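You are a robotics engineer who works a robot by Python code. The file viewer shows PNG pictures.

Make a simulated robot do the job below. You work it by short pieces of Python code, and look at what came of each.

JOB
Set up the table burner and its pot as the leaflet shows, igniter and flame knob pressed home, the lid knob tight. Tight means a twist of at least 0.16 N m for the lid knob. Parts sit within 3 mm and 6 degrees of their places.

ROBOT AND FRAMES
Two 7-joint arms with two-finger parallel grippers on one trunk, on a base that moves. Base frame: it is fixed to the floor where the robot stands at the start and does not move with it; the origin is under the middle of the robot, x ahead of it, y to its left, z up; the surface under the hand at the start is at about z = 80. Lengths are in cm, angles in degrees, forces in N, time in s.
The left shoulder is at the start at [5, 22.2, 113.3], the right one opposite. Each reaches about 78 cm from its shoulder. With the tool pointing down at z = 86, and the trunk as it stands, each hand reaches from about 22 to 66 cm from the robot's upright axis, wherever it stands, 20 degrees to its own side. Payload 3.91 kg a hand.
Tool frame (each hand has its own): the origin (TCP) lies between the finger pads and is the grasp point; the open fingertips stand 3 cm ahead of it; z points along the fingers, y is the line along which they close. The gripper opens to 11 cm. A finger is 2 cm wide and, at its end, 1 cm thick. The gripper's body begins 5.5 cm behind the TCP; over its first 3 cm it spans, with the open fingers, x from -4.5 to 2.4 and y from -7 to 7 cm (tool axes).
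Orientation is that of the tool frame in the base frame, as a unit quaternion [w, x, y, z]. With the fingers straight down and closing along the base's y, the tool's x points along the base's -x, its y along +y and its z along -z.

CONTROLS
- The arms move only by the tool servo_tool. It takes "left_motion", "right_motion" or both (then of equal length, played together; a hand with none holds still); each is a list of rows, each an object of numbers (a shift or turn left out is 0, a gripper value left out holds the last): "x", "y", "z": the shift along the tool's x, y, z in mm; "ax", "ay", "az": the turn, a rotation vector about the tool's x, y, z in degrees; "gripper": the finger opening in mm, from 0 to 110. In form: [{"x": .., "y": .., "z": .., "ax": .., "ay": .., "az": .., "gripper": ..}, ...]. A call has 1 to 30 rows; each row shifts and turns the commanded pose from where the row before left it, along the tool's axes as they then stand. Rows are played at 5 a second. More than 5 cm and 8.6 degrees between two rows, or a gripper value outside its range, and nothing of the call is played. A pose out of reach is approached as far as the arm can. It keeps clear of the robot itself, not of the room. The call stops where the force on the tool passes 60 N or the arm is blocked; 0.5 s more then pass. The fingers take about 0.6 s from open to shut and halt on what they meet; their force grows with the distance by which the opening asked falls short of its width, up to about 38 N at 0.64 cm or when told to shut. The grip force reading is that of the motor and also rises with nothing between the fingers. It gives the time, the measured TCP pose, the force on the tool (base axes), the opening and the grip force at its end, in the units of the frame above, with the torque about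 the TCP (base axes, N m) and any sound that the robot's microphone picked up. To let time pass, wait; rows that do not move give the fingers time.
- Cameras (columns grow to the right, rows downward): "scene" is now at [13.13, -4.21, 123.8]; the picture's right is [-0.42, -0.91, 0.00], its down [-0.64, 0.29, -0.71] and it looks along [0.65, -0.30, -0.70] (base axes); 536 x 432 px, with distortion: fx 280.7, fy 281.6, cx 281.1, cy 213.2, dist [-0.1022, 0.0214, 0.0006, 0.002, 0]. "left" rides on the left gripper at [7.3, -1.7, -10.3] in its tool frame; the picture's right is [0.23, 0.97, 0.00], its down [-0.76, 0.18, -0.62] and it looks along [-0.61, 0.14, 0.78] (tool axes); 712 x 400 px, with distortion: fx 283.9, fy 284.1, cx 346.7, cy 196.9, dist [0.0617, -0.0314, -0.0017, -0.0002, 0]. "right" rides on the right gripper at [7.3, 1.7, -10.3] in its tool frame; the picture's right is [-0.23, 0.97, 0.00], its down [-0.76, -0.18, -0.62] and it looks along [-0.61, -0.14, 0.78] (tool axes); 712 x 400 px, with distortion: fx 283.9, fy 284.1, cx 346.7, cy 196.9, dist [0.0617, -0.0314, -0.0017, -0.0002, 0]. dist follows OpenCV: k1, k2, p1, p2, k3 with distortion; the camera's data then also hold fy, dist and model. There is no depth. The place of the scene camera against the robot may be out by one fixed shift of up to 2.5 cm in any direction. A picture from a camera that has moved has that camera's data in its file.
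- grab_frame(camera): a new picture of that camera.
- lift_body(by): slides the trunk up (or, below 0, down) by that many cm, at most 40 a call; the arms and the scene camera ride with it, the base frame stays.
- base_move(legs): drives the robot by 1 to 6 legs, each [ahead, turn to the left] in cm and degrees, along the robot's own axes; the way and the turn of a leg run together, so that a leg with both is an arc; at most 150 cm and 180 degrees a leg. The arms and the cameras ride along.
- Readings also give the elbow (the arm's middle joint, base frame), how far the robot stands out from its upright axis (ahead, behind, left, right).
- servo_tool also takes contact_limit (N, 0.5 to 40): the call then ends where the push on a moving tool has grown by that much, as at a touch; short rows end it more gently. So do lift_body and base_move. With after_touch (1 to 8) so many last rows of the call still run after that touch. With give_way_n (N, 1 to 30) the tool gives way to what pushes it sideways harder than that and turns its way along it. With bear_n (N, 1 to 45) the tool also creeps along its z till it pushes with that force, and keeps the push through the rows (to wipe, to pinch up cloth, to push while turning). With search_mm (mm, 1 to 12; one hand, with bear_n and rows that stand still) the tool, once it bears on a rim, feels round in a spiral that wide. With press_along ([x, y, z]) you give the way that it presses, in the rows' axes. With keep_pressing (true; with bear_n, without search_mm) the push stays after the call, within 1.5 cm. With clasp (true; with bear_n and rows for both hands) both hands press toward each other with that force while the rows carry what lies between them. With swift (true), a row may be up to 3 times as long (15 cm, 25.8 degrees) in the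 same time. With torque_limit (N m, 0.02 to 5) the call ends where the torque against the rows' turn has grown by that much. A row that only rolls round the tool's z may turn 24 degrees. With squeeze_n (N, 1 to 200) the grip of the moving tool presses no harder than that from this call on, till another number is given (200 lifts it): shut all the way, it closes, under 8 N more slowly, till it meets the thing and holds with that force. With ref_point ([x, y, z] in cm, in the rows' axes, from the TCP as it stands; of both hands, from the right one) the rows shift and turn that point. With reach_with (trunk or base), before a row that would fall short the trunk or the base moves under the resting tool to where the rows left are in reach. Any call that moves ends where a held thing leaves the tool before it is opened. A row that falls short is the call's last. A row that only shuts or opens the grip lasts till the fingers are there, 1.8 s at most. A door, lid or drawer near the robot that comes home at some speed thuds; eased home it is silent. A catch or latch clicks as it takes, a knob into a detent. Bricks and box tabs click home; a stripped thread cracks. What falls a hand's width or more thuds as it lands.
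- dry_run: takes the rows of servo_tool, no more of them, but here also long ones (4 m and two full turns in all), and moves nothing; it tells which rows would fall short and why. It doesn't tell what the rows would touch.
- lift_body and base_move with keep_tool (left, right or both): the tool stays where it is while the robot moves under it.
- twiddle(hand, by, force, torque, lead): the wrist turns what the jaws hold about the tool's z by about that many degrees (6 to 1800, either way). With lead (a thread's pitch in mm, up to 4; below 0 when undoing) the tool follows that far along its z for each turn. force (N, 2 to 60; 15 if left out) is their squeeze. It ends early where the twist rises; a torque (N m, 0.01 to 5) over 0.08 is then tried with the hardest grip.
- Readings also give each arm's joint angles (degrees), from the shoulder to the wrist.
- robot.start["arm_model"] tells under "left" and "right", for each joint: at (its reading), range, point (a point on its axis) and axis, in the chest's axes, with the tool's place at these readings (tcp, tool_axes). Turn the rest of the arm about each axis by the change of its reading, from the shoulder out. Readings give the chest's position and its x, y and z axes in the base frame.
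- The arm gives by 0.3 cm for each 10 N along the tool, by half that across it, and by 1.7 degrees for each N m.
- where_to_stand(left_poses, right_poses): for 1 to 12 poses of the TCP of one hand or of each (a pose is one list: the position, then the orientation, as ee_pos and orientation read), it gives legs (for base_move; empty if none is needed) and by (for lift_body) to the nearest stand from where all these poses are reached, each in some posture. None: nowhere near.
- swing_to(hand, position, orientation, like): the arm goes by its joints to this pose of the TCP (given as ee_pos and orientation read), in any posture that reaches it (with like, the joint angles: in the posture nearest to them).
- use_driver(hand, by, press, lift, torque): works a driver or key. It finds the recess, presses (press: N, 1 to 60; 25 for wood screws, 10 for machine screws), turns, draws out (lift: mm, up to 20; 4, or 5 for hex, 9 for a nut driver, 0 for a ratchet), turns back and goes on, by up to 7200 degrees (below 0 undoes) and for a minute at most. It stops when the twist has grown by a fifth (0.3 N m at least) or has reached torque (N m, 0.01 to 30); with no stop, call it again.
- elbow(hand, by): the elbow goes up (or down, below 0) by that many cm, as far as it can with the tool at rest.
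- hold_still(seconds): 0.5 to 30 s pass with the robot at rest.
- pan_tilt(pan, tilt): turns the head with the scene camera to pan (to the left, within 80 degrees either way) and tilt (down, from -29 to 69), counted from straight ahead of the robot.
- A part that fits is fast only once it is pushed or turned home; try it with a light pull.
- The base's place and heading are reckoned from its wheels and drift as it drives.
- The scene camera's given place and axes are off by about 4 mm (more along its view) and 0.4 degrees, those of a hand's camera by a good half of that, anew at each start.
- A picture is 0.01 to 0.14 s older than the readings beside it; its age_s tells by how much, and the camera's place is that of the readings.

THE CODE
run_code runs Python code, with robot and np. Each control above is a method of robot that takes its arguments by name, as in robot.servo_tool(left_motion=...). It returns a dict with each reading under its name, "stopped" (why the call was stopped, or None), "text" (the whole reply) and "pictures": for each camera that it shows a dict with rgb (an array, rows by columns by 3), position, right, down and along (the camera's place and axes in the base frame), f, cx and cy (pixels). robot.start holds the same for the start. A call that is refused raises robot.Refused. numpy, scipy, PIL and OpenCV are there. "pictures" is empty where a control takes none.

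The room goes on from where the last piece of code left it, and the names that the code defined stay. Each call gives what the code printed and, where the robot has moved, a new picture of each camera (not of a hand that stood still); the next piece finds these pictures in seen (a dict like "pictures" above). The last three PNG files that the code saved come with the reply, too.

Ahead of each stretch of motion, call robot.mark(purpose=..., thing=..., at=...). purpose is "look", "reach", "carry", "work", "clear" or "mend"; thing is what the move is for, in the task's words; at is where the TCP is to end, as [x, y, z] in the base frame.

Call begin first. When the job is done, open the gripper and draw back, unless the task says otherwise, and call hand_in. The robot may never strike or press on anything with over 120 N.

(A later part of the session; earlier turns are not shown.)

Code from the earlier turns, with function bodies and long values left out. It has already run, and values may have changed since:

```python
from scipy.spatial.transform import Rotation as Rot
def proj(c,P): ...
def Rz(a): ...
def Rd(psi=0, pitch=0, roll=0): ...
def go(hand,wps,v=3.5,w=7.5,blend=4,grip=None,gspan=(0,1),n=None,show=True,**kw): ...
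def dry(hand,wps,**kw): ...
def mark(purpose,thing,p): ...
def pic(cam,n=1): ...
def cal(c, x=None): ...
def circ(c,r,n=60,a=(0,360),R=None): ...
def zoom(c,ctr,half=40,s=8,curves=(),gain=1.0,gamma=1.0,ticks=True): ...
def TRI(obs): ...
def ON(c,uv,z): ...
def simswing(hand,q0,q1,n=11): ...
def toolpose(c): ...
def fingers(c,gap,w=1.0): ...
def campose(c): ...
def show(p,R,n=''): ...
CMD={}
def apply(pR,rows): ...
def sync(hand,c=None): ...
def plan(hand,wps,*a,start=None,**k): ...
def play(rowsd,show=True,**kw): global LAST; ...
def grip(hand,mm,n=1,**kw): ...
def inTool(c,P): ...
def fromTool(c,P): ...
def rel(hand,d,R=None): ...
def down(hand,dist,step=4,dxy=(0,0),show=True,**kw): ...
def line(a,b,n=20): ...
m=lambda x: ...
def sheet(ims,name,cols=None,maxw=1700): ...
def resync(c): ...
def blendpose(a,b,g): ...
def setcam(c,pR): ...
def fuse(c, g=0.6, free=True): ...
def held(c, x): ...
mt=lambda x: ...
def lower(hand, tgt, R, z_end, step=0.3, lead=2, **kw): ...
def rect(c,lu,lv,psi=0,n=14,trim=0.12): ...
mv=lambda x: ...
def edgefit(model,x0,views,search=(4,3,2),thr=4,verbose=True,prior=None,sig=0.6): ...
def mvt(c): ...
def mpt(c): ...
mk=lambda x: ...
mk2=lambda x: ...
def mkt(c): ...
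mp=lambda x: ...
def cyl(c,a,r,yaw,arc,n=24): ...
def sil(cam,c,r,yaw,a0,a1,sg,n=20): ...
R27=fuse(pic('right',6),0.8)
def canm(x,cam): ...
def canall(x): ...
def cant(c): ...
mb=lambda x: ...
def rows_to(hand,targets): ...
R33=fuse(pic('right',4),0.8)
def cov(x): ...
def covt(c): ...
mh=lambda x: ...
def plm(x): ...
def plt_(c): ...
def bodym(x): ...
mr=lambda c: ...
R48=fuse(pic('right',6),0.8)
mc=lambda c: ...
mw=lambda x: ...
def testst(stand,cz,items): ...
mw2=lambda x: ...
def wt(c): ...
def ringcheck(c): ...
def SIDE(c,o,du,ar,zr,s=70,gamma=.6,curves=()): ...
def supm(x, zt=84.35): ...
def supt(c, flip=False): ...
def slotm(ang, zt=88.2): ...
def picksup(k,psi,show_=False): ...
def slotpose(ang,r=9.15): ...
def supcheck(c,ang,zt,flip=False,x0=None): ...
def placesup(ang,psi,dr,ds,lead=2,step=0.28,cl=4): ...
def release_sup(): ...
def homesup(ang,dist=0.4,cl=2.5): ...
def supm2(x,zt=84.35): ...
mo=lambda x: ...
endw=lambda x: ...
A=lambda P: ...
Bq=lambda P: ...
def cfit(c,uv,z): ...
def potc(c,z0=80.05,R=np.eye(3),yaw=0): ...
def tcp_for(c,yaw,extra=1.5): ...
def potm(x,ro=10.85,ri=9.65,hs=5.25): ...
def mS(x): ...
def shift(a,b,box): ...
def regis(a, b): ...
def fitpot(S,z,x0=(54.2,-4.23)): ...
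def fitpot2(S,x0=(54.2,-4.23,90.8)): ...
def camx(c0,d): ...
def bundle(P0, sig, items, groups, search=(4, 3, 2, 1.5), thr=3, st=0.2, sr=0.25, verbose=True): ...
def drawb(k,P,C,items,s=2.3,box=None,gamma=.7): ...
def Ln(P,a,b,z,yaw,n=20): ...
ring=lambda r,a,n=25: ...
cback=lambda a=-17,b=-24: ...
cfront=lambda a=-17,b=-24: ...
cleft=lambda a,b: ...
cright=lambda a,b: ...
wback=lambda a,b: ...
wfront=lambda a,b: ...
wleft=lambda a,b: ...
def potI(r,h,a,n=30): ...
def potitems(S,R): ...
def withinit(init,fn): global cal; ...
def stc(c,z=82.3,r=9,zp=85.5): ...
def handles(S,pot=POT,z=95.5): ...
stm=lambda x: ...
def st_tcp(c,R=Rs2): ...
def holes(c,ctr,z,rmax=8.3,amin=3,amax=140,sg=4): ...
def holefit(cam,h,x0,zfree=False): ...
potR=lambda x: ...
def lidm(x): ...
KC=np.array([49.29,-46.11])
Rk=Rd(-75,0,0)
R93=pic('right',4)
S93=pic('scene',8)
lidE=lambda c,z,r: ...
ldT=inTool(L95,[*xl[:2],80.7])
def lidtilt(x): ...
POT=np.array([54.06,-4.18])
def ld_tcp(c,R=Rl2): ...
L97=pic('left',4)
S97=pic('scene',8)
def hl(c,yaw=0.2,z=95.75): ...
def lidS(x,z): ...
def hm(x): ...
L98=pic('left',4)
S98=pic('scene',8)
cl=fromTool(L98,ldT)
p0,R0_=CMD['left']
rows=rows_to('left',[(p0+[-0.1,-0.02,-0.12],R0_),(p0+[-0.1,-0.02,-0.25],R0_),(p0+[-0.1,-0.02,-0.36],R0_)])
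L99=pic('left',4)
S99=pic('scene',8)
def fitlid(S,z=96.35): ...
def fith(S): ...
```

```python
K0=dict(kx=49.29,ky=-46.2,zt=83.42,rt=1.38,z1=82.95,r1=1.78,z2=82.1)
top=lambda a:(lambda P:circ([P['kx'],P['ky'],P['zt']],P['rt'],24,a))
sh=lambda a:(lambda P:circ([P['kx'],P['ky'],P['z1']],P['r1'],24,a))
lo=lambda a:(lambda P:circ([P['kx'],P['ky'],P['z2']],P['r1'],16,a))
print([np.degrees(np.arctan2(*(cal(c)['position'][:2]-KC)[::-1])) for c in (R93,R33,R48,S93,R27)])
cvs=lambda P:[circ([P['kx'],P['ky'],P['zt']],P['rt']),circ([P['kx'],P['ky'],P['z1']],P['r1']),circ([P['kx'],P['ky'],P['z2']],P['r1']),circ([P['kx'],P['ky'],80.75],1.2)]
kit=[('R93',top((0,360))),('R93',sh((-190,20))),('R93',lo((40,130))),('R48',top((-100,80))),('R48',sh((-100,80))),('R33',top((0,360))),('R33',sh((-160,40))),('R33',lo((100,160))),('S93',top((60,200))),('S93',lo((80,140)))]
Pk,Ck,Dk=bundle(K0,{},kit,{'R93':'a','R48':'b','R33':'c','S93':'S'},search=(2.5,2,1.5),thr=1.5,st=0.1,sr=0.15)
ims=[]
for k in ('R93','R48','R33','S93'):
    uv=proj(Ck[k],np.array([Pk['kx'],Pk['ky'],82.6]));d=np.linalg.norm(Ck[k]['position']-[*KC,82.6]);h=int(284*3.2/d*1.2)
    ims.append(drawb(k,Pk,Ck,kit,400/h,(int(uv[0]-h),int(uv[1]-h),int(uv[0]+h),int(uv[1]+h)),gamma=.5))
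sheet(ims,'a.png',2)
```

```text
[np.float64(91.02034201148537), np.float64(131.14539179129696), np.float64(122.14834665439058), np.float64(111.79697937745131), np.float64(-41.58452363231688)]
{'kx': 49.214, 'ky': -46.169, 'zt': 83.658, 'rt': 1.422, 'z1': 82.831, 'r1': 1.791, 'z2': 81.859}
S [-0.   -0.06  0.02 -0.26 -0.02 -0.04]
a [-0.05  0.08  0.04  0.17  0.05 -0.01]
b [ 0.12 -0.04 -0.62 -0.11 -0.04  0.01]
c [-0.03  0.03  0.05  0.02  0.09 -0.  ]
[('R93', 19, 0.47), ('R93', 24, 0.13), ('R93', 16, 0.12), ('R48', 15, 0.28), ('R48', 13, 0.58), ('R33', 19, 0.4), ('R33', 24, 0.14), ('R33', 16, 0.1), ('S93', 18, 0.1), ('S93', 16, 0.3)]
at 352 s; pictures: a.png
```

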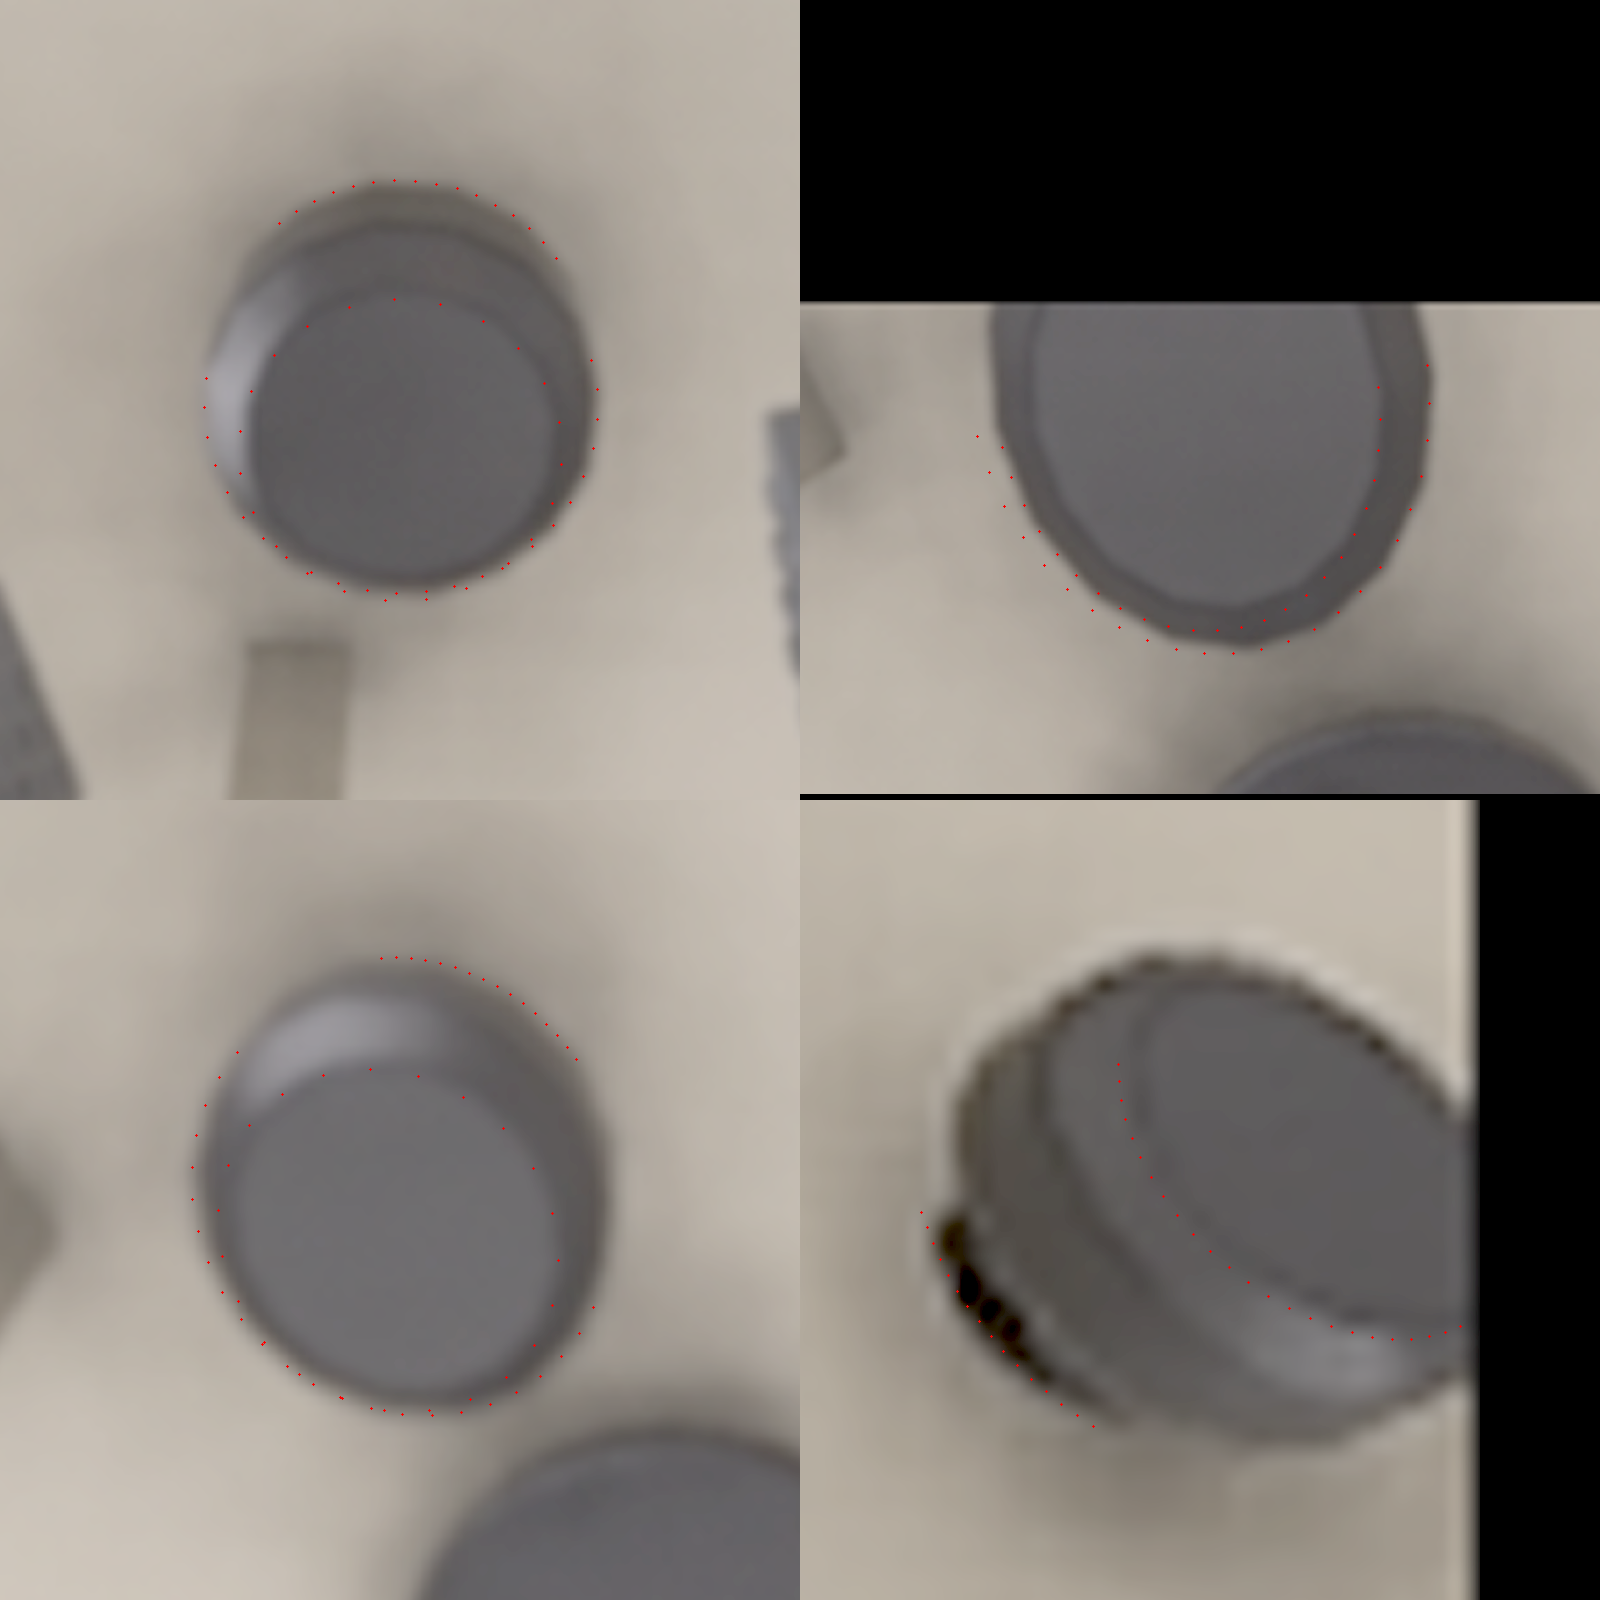

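```python
kn=lambda x,zt=83.45:[circ([x[0],x[1],zt-0.55],x[2],24,(-190,20)),circ([x[0],x[1],zt-1.5],x[2],16,(45,130))]
xk=edgefit(kn,np.array([49.27,-46.23,1.77]),[(R93,None)],search=(2,1.5))
KC=xk[:2]
p0,R0_=CMD['left']
mark('clear','lid',[55,21,105])
r=play({'left':[{'z':-2.6},{'gripper':16},{'x':0}]},show=False)
p0,R0_=CMD['left']
rl=plan('left',[(p0+[0,0,3.0],R0_),(np.array([55,21,105.]),Rd(0,0,0))],2.8,7.5,2)
rr=plan('right',[(np.array([*KC,87.]),Rk),(np.array([*KC,84.5]),Rk)],1,7.5,1,n=len(rl),grip=48)
mark('reach','lid knob',[*KC,84.5])
r=play({'left':rl,'right':rr})
R100=pic('right',6);S100=pic('scene',10);fuse(R100)
fitlid(S100,96.6);fith(S100)
xk2=edgefit(kn,xk,[(R100,None)],search=(4,2,1.5))
print(inTool(R100,[*xk2[:2],83]))
P=dict(kx=xk2[0],ky=xk2[1],zt=83.45,rt=1.35,z1=82.9,z2=81.95,r1=xk2[2])
sheet([zoom(R100,(346,175),(80,65),7,cvs(P)[:3],gamma=.5)],'a.png')
sheet([zoom(S100,(235,215),(135,100),6,gamma=1)],'b.png')
```

```text
[49.279, -46.267, 1.789] [(24, 0.13), (16, 0.12)]
t=355.6 stopped=None
 left T=[ 54.98  21.07 104.95] psi=-0.3 z=[0.002, -0.002, -1.0] F=[0.04 0.45 0.9 ] M=[ 0.02 -0.02 -0.02] gap=1.58 gf=0.0 q=[97, 74, -75, 122, 103, -107, 49]
 right T=[ 49.27 -46.17  84.58] psi=-74.7 z=[-0.004, 0.0, -1.0] F=[ 0.36 -1.47 -0.4 ] M=[-0.02  0.    0.01] gap=4.77 gf=0.1 q=[70, 93, -94, 130, -105, 72, -66]
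  | left joints allow a turn about the tool's z of: [220.0, -120.0]
  | right joints allow a turn about the tool's z of: [230.0, -100.0]
  cmd-meas [ 0.02 -0.07  0.05] [0.09 0.13 0.27]
  cmd-meas [ 0.01 -0.1  -0.08] [-0.   -0.26 -0.3 ]
[54.177, -4.241, 96.581, 0.13, 0.163] [(60, 0.08), (60, 0.11), (40, 0.08)]
[54.172, -4.194, 0.233, 13.476] [(12, 0.03), (12, 0.03), (12, 0.05), (12, 0.16)]
[49.325, -46.222, 1.796] [(24, 0.14), (16, 0.16)]
[-0.07  0.06  1.6 ]
at 356 s; pictures: scene, right, left, a.png, b.png
```

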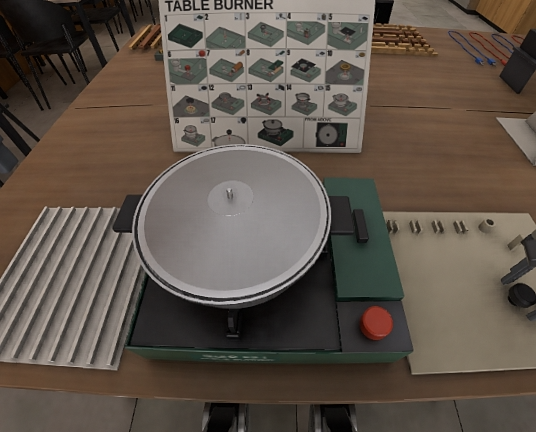

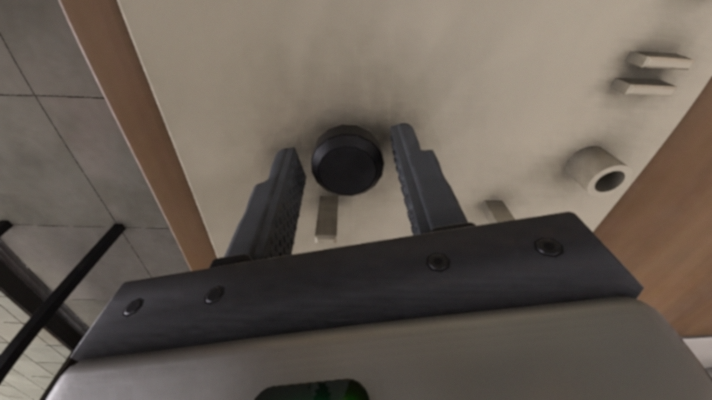

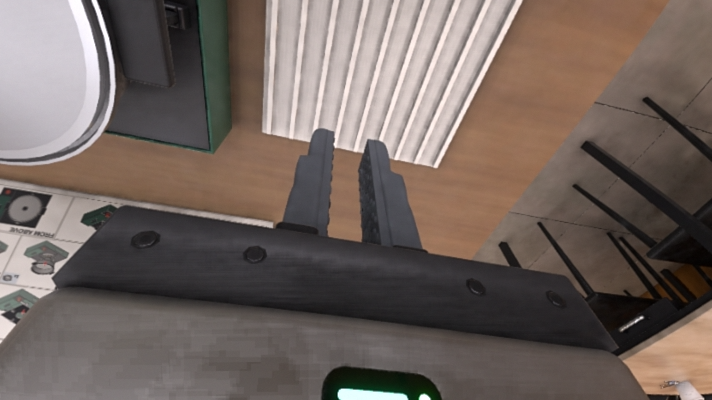

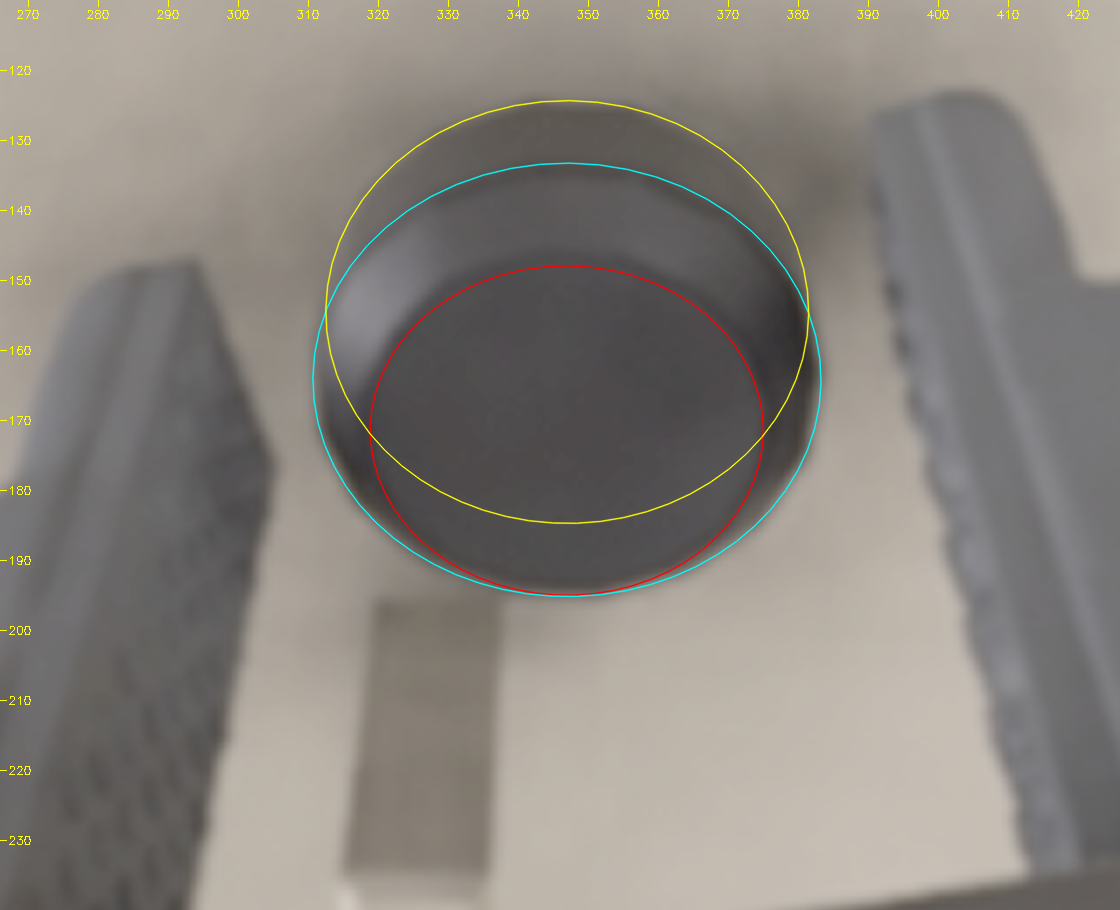

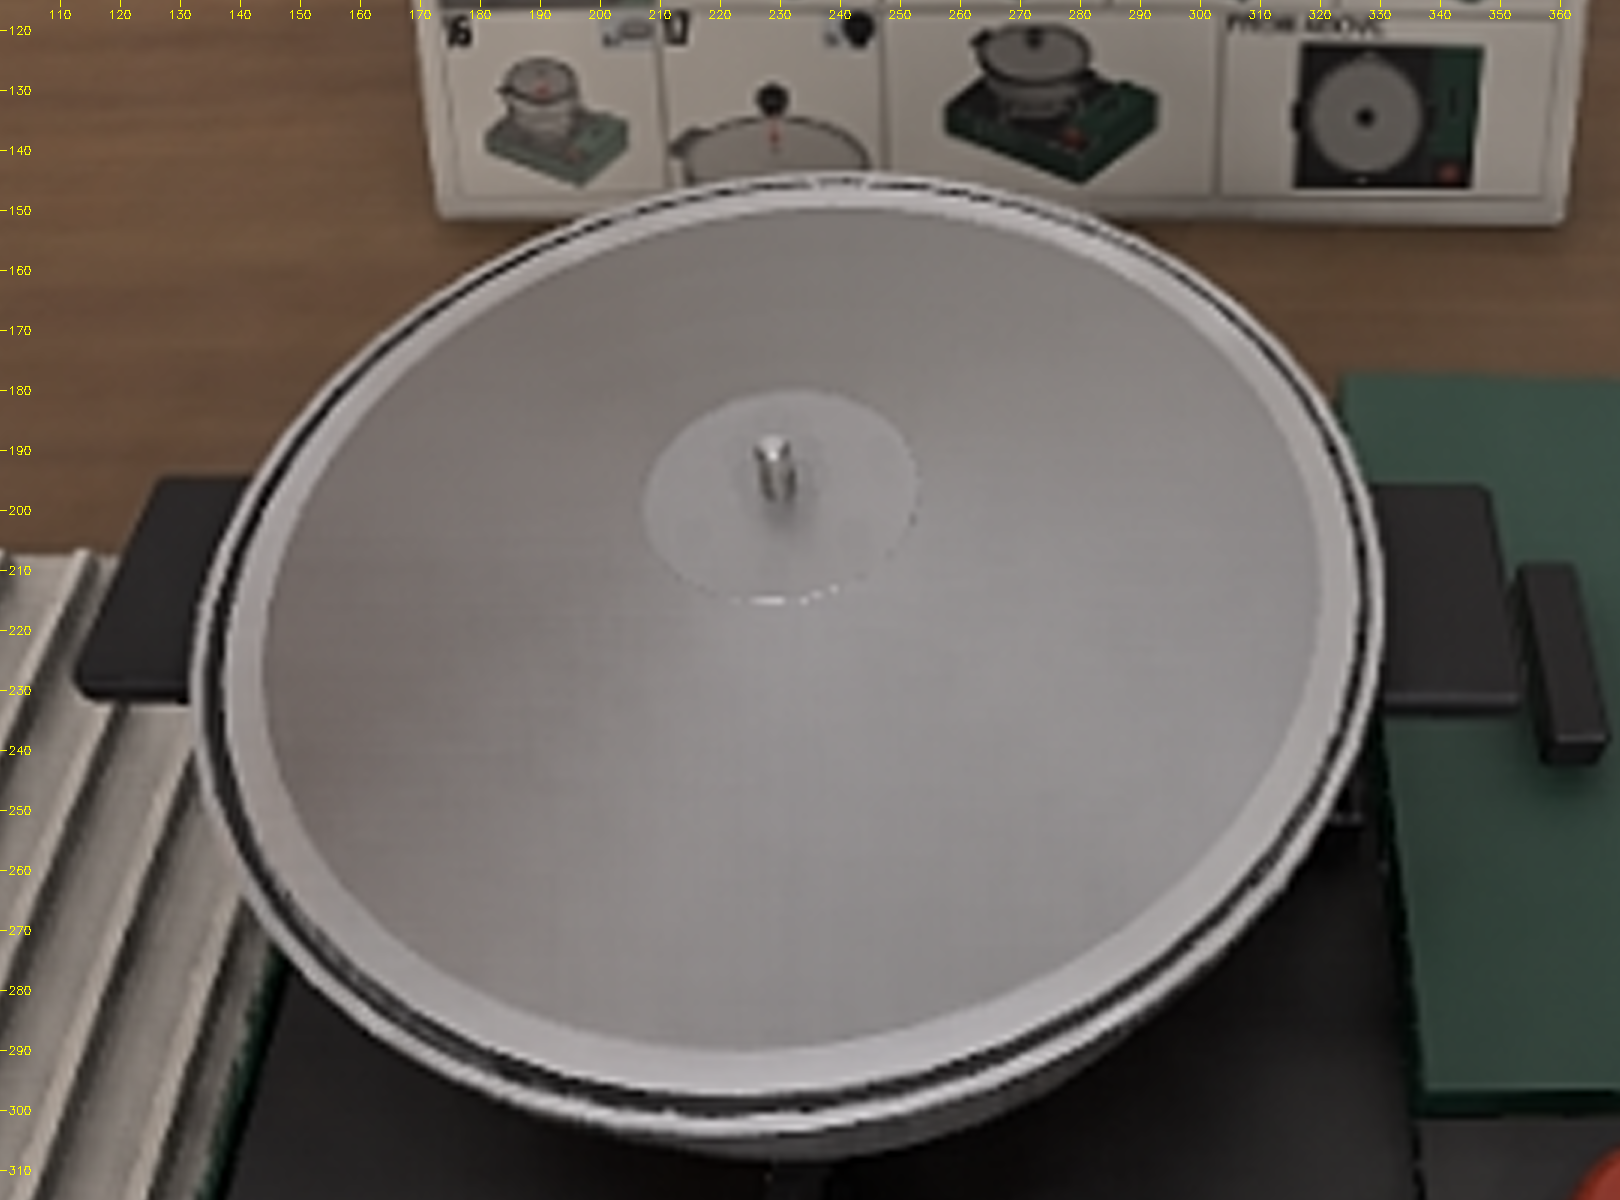

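```python
r=play({'right':[{'x':-0.6,'y':0.6,'gripper':38},{'gripper':0},{'x':0}]},squeeze_n=200)
R101=pic('right',6);fuse(R101,free=False)
kn2=lambda x:[circ([x[0],x[1],82.9],x[2],16,(-120,-35)),circ([x[0],x[1],81.95],x[2],16,(60,135))]
xk3=edgefit(kn2,xk2,[(R101,None)],search=(3,2,1.5))
knT=inTool(R101,[*xk3[:2],80.7]);print(knT)
ST=np.array([54.16,-4.22]);Rk2=Rd(70,0,0)
mark('carry','lid knob',[*ST,103.3])
p0,R0_=CMD['right']
w=[(p0+[0,0.3,5],Rd(-70,0,0)),(np.array([50.5,-36,100.]),Rd(-28,0,0)),(np.array([53,-17,106.]),Rd(28,0,0)),(np.array([*ST,105.6]),Rd(66,0,0)),(np.array([*ST,104.2]),Rk2)]
dry('right',w+[(np.array([*ST,102.3]),Rk2)])
r=go('right',w,v=3.4,w=7.5,blend=4)
R102=pic('right',6);S102=pic('scene',8);fuse(R102)
ck=fromTool(R102,knT);print(ck)
cv=[circ([*ST,98.3],2.48),circ([*ST,96.6],10.4,90),circ(ck+[0,0,2.2],1.79),circ(ck,1.15),circ([*ST,99.45],0.3)]
sheet([zoom(R102,(356,140),(356,140),2.35,cv,gamma=.8)],'a.png')
sheet([zoom(S102,(230,185),(60,50),12,cv,gamma=.7)],'b.png')
```

```text
t=356.6 stopped=None
 right T=[ 49.28 -46.14  84.54] psi=-74.7 z=[-0.004, 0.0, -1.0] F=[0.5  0.09 0.5 ] M=[ 0.02 -0.03  0.01] gap=3.45 gf=38.3 q=[70, 93, -94, 129, -105, 72, -66]
  | right joints allow a turn about the tool's z of: [230.0, -100.0]
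  cmd-meas [ 0.05 -0.09  0.04] [ 0.01 -0.14 -0.12]
[49.254, -46.111, 1.793] [(16, 0.16), (16, 0.18)]
[ 0.05 -0.02  3.78]
23 every row is in reach
t=361.5 stopped=None
 right T=[ 54.38  -3.99 104.04] psi=69.8 z=[0.006, -0.003, -1.0] F=[-0.54  0.   -0.3 ] M=[0.02 0.02 0.  ] gap=3.45 gf=38.6 q=[99, 5, -81, 100, -80, 98, -153]
  | right joints allow a turn about the tool's z of: [360.0, -20.0]
  cmd-meas [-0.22 -0.23  0.16] [0.16 0.33 0.17]
[ 54.39  -4.13 100.29]
at 361 s; pictures: scene, right, a.png, b.png
```

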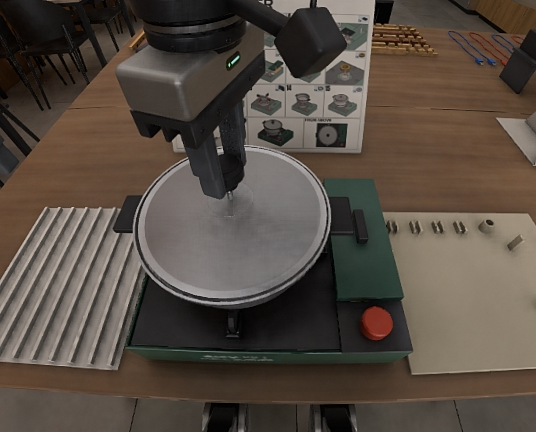

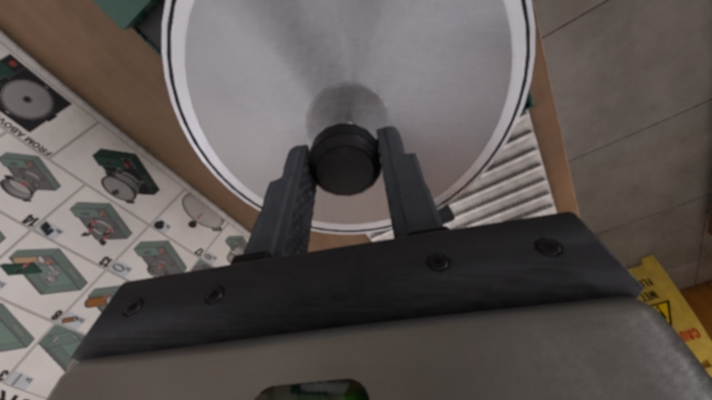

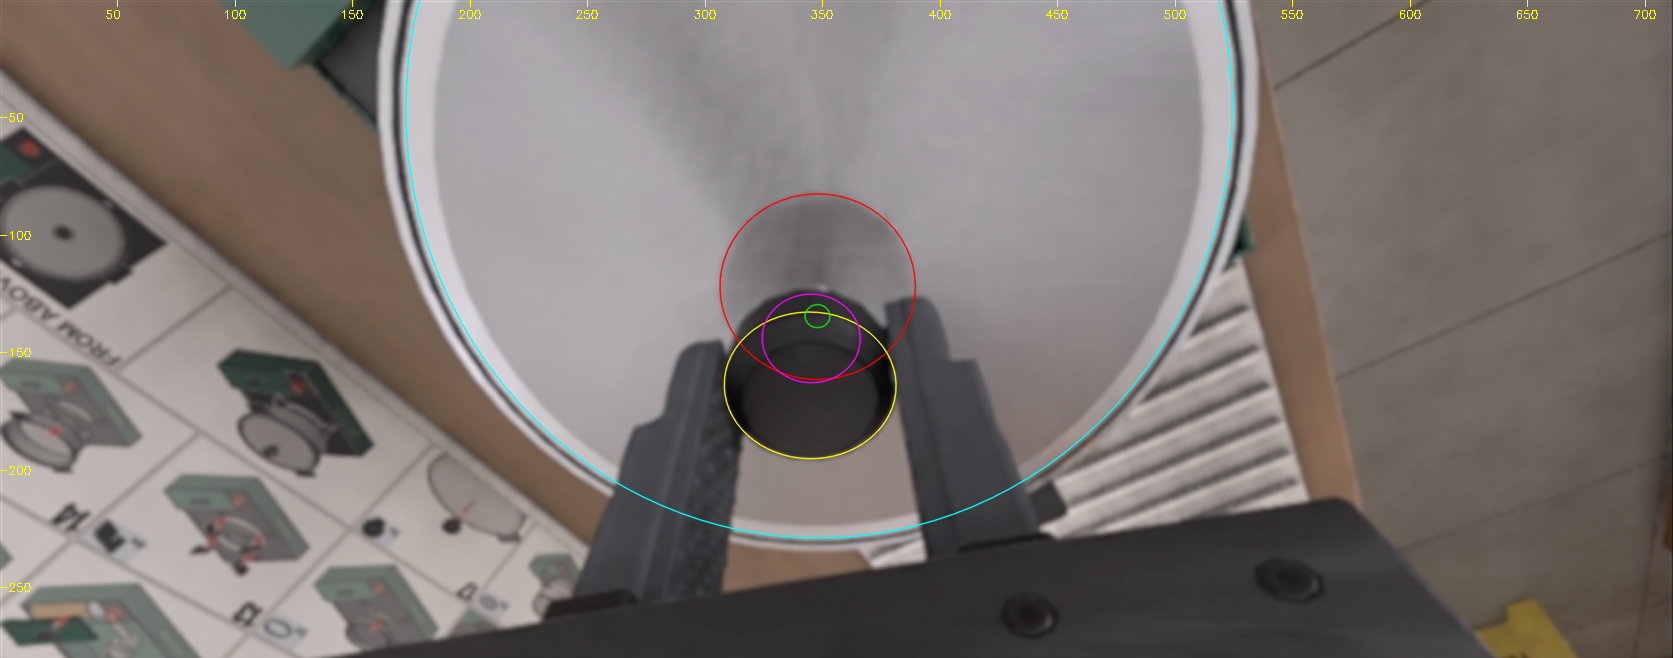

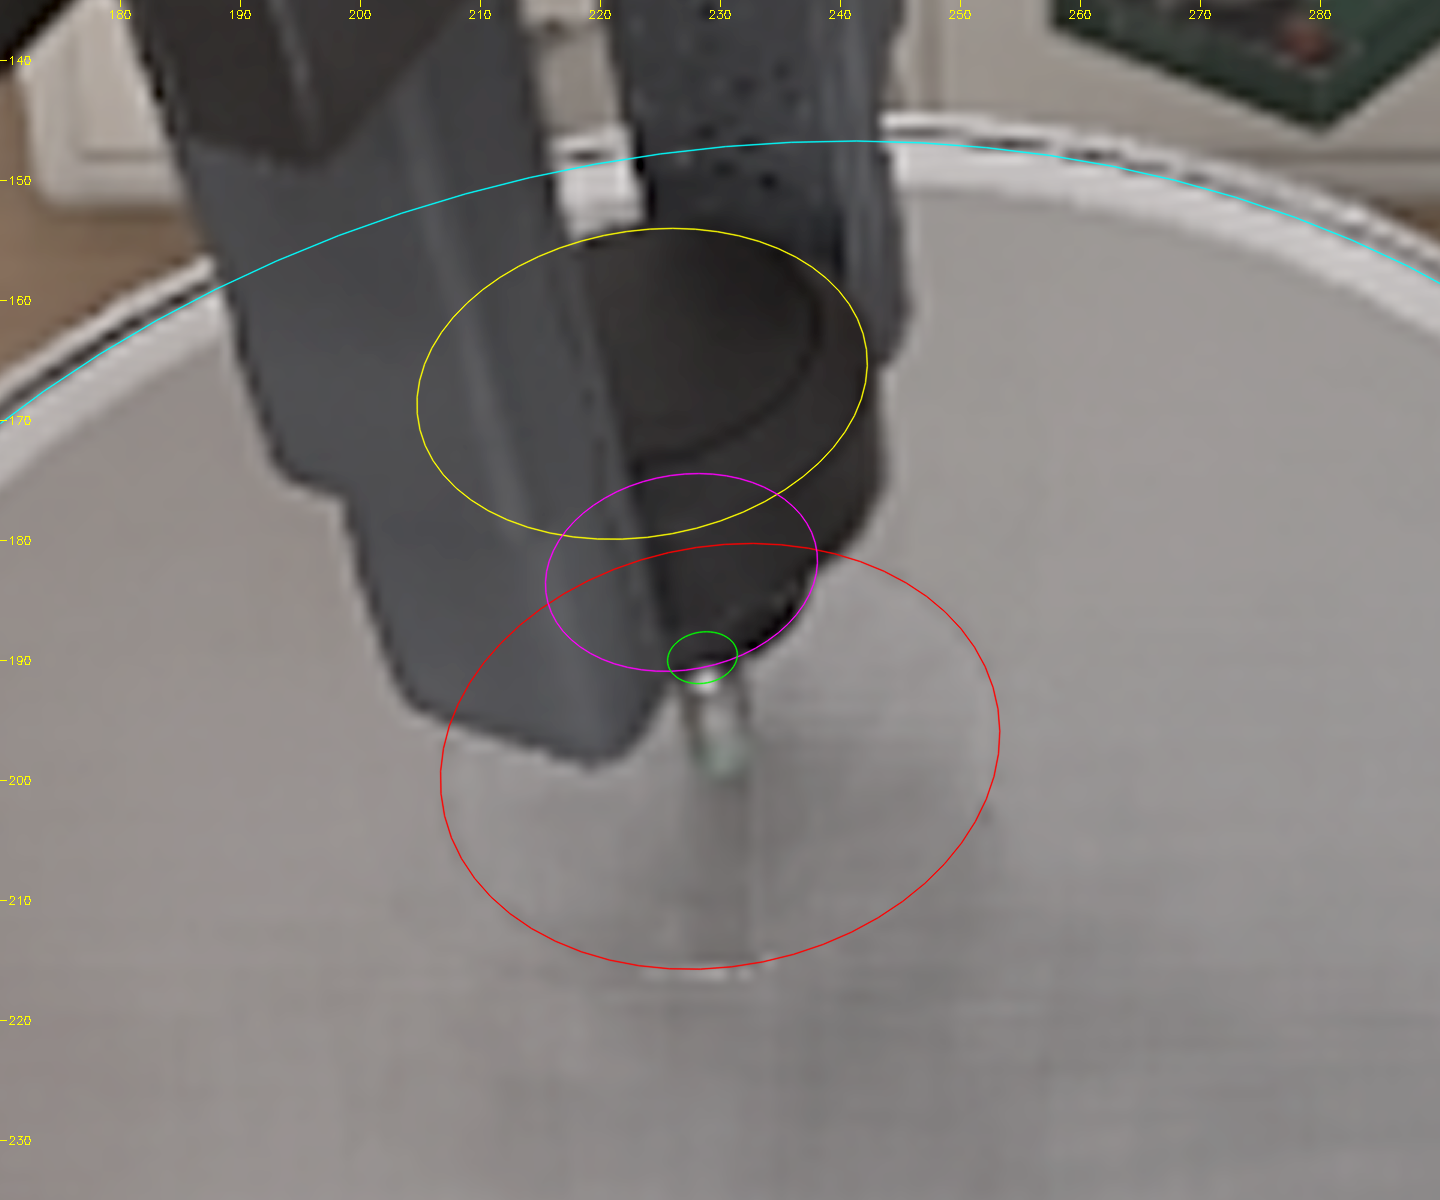

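```python
def lidR(x,psi): # x: centre, rim z, inner-edge radius
    return [circ([x[0],x[1],x[2]],10.4,30,(psi+35,psi+105)),circ([x[0],x[1],x[2]],10.4,30,(psi-105,psi-30)),circ([x[0],x[1],x[2]],x[3],30,(psi+35,psi+105)),circ([x[0],x[1],x[2]],x[3],30,(psi-105,psi-30)),circ([x[0],x[1],x[2]],x[3],12,(psi-12,psi+12))]
xr=edgefit(lambda x:lidR(x,70),np.array([*ST,96.6,9.7]),[(R102,None)],search=(2,1.5,1))
xf=edgefit(lambda x:[circ([x[0],x[1],xr[2]+x[2]],2.48,40,(150,350))],np.array([*xr[:2],1.65]),[(R102,None)],search=(2.5,1.5),thr=1.5)
xkk=edgefit(lambda x:[circ([x[0],x[1],ck[2]+2.2],x[2],16,(28,112)),circ([x[0],x[1],ck[2]+1.25],x[2],16,(205,280))],np.array([*ck[:2],1.79]),[(R102,None)],search=(2,1.5))
print('knob - lid (hand)',xkk[:2]-xr[:2],'TCP',campose(R102)[0])
fitlid(S102,96.6)
xs_=edgefit(lambda x:[circ([x[0],x[1],ck[2]+2.2],1.79,12,(-35,15)),circ([x[0],x[1],ck[2]+1.25],1.79,12,(235,275)),circ([x[0],x[1],ck[2]],x[2],12,(200,255))],np.array([*ck[:2],1.15]),[(S102,None)],search=(2,1.5))
sheet([zoom(R102,(346,140),(70,65),9,[circ([*xf[:2],xr[2]+xf[2]],2.48),circ([*xr[:2],xr[2]+xf[2]],0.3),circ([*xkk[:2],ck[2]+2.2],xkk[2]),circ([*xkk[:2],ck[2]+1.25],xkk[2])],gamma=.7)],'a.png')
```

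```text
[54.137, -4.296, 96.785, 9.689] [(30, 0.09), (21, 0.04), (30, 0.08), (21, 0.09), (10, 0.06)]
[54.23, -4.228, 1.383] [(40, 0.18)]
[54.392, -4.131, 1.803] [(16, 0.09), (16, 0.15)]
knob - lid (hand) [0.25 0.17] TCP [ 54.38  -4.07 104.07]
[54.166, -4.234, 96.59, 0.068, 0.242] [(53, 0.06), (60, 0.1), (40, 0.1)]
[54.46, -4.225, 1.18] [(10, 0.46), (12, 0.32), (12, 0.43)]
at 361 s; pictures: a.png
```

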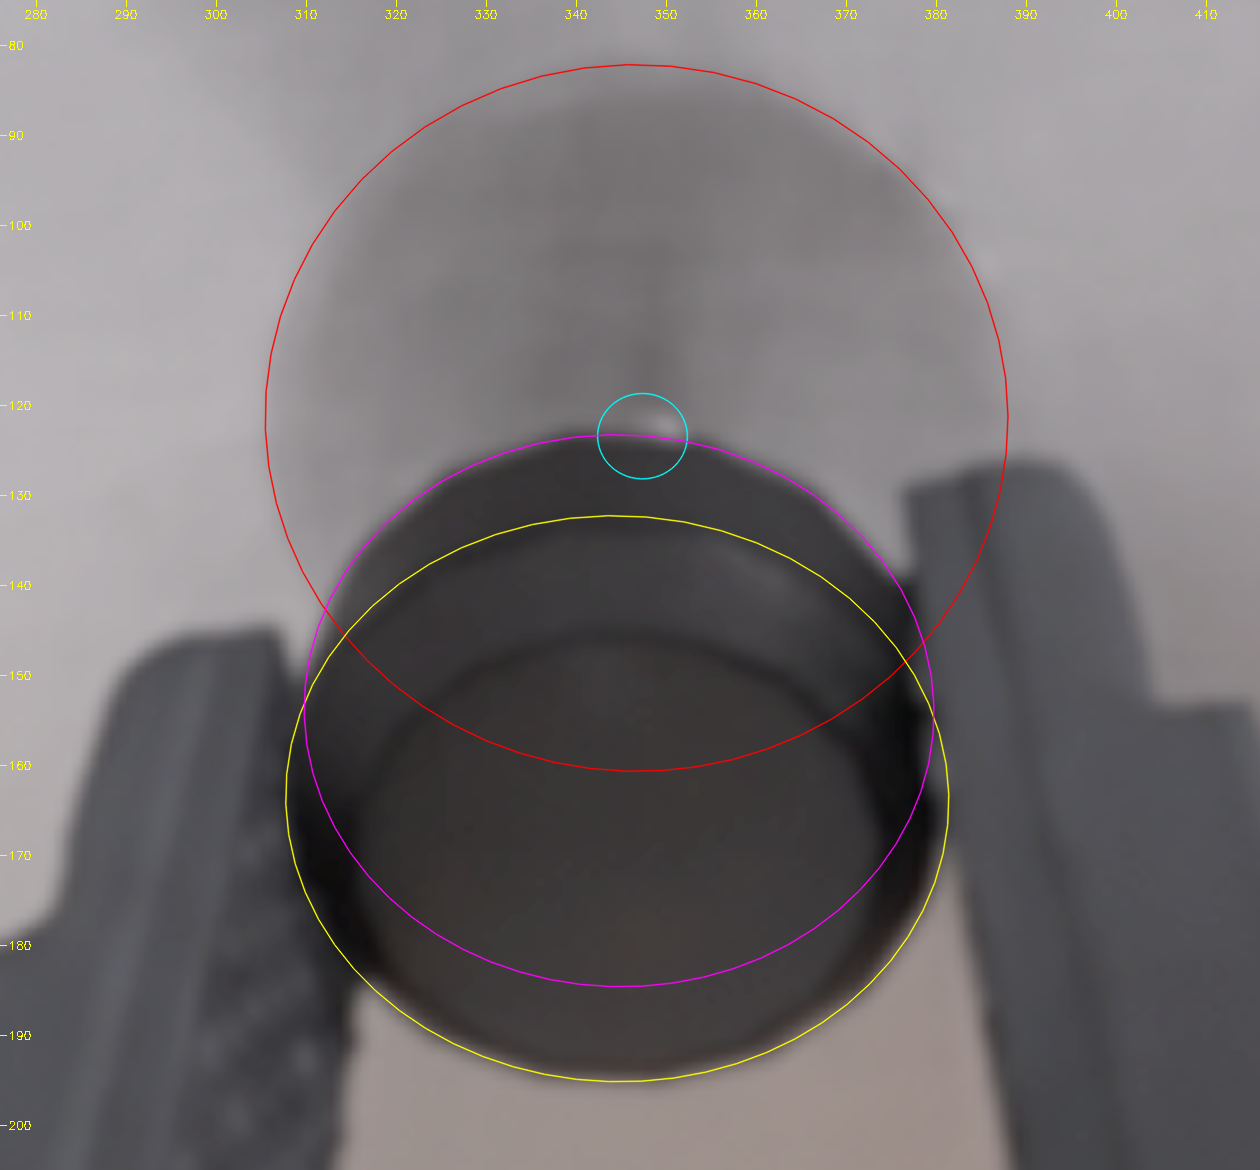

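```python
p0,R0_=CMD['right'];z0=p0[2]
r=lower('right',p0[:2]+[-0.24,-0.09],Rd(70,0,0),p0[2]-1.9,step=0.17,lead=2,contact_limit=3)
print(r['text'][-300:] if 'sound' in r['text'] else '')
R103=pic('right',6);S103=pic('scene',8);fuse(R103,free=False)
ck=fromTool(R103,knT);print('knob bottom',ck)
xr=edgefit(lambda x:lidR(x,70),np.array([*ST,96.7,9.7]),[(R103,None)],search=(3,2,1.5,1))
print('knob - lid',ck[:2]-xr[:2],ck[2]-xr[2])
fitlid(S103,96.6);fith(S103)
cv=[circ([*ST,98.3],2.48),circ(ck+[0,0,2.2],1.79),circ(ck,1.15),circ([*ST,99.45],0.3)]
sheet([zoom(S103,(230,185),(45,40),14,gamma=.6)],'b.png')
```

```text
t=363.2 stopped=stopped in row 6 (right hand): the force on the tool changed by as much as was asked; the commanded pose now lies on the row's line, as far along as the tool got
 right T=[ 53.93  -4.18 103.48] psi=69.8 z=[-0.004, -0.001, -1.0] F=[1.   0.18 0.8 ] M=[ 0.01  0.01 -0.01] gap=3.45 gf=37.9 q=[98, 6, -81, 101, -80, 98, -152]
  | right joints allow a turn about the tool's z of: [360.0, -20.0]
  | stopped in row 6 (right hand): the force on the tool changed by as much as was asked; the commanded pose now lies on the row's line, as far along as the tool got
  cmd-meas [0. 0. 0.] [0. 0. 0.]

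knob bottom [53.95 -4.25 99.7 ]
[54.107, -4.321, 96.847, 9.69] [(30, 0.08), (22, 0.07), (30, 0.07), (21, 0.12), (11, 0.09)]
knob - lid [-0.15  0.07] 2.8529586256418185
[54.155, -4.237, 96.599, 0.04, 0.259] [(56, 0.08), (60, 0.11), (40, 0.12)]
[54.145, -4.176, 0.136, 13.462] [(12, 0.05), (12, 0.05), (12, 0.06), (12, 0.39)]
at 363 s; pictures: scene, right, b.png
```

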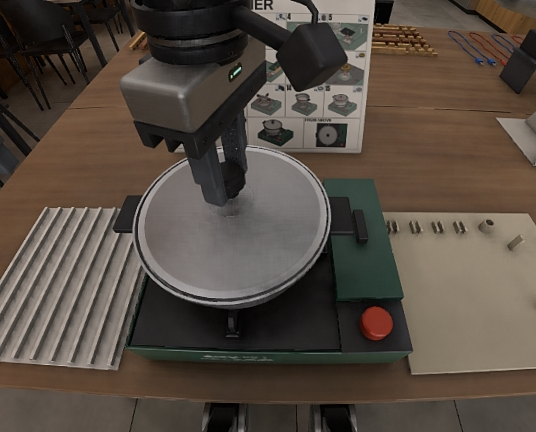

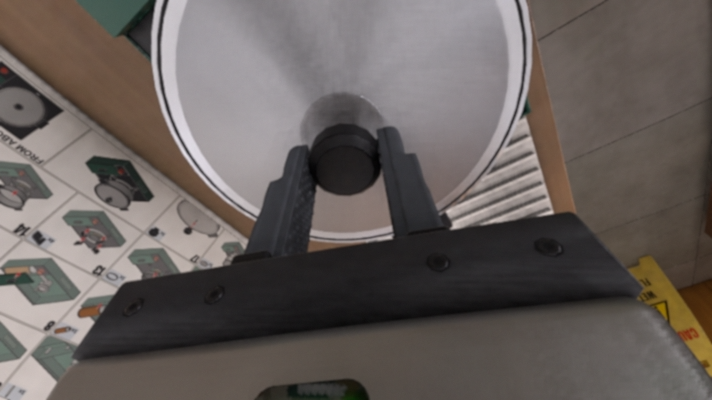

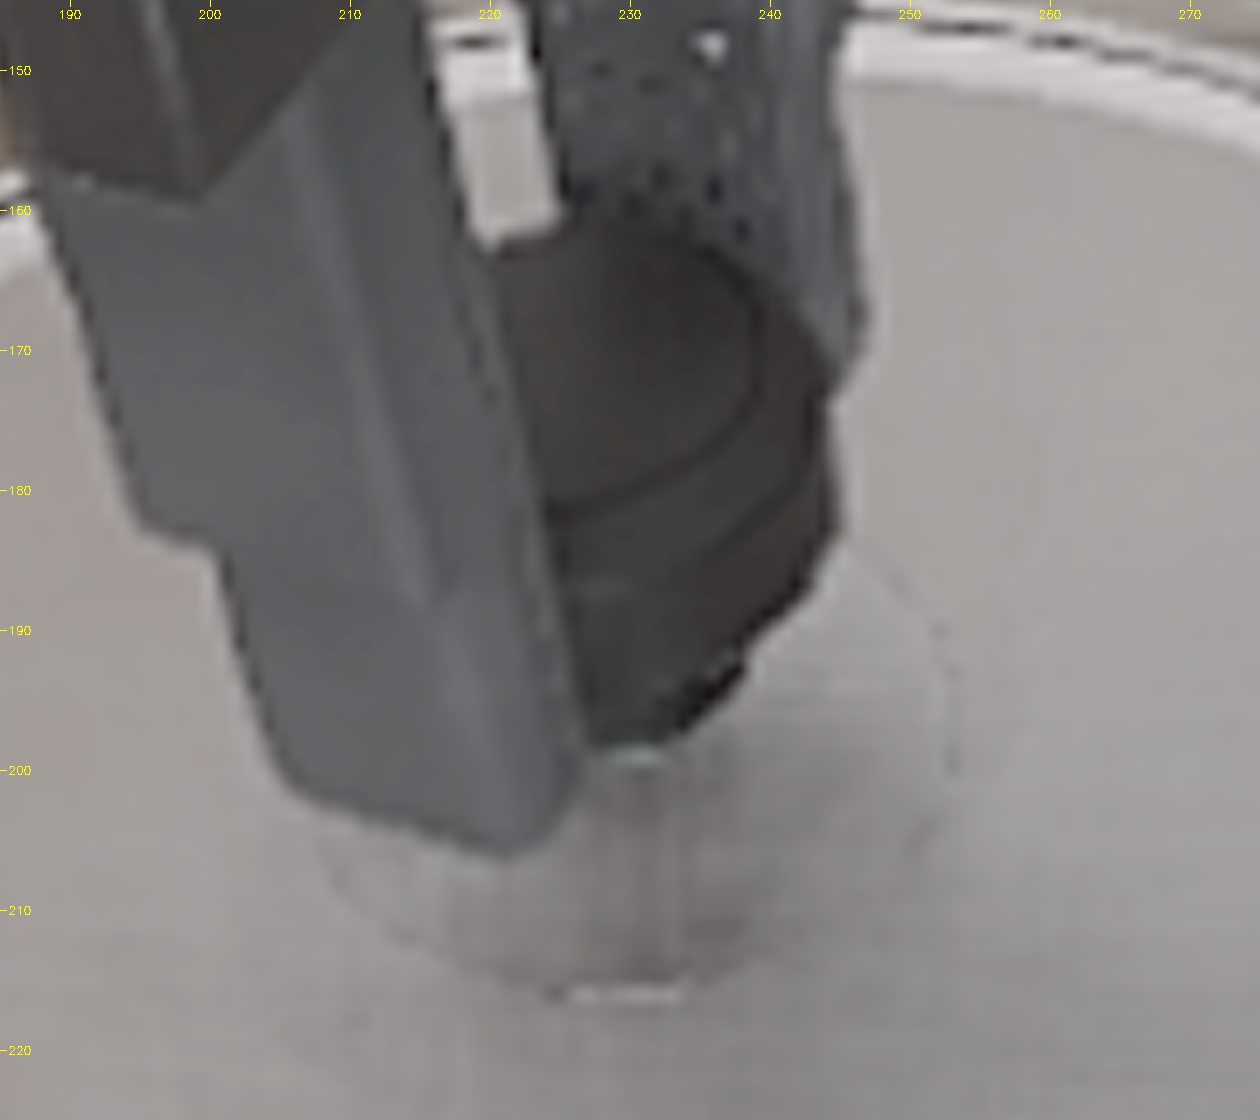

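```python
def knobcheck(R,S,psi):
    ck=fromTool(R,knT)
    xr=edgefit(lambda x:lidR(x,psi),np.array([*ST,96.75,9.69]),[(R,None)],search=(4,2,1.5,1),verbose=False)
    print('lid',np.round(xr,3),'knob-lid',np.round(ck[:2]-xr[:2],3),'height',round(ck[2]-xr[2],3))
    if S: fitlid(S,96.6);fith(S)
    return ck-xr[:3]
p0,R0_=CMD['right']
rows=rows_to('right',[(p0+[0.13,-0.04,0.0],R0_)]+[(p0+[0.13,-0.04,-0.12*i],R0_) for i in range(1,8)])
r=play({'right':rows},contact_limit=4)
R104=pic('right',6);S104=pic('scene',8);fuse(R104,free=False)
d=knobcheck(R104,S104,70)
sheet([zoom(S104,(230,185),(45,40),14,gamma=.6)],'b.png')
```

```text
t=365.0 stopped=None
 right T=[ 54.14  -4.22 102.61] psi=69.7 z=[0.0, -0.003, -1.0] F=[2.07 1.02 1.1 ] M=[-0.13  0.11 -0.02] gap=3.45 gf=37.9 q=[98, 6, -82, 102, -81, 97, -152]
  | right joints allow a turn about the tool's z of: [360.0, -20.0]
  cmd-meas [-0.08 -0.    0.03] [0.08 0.24 0.1 ]
lid [54.15 -4.42 96.77  9.69] knob-lid [0.02 0.1 ] height 2.112
[53.753, -4.245, 97.012, -0.791, 1.154] [(55, 0.31), (60, 0.37), (40, 0.11)]
[54.135, -4.283, 0.143, 13.484] [(12, 0.04), (12, 0.03), (12, 0.05), (11, 0.3)]
at 365 s; pictures: scene, right, b.png
```

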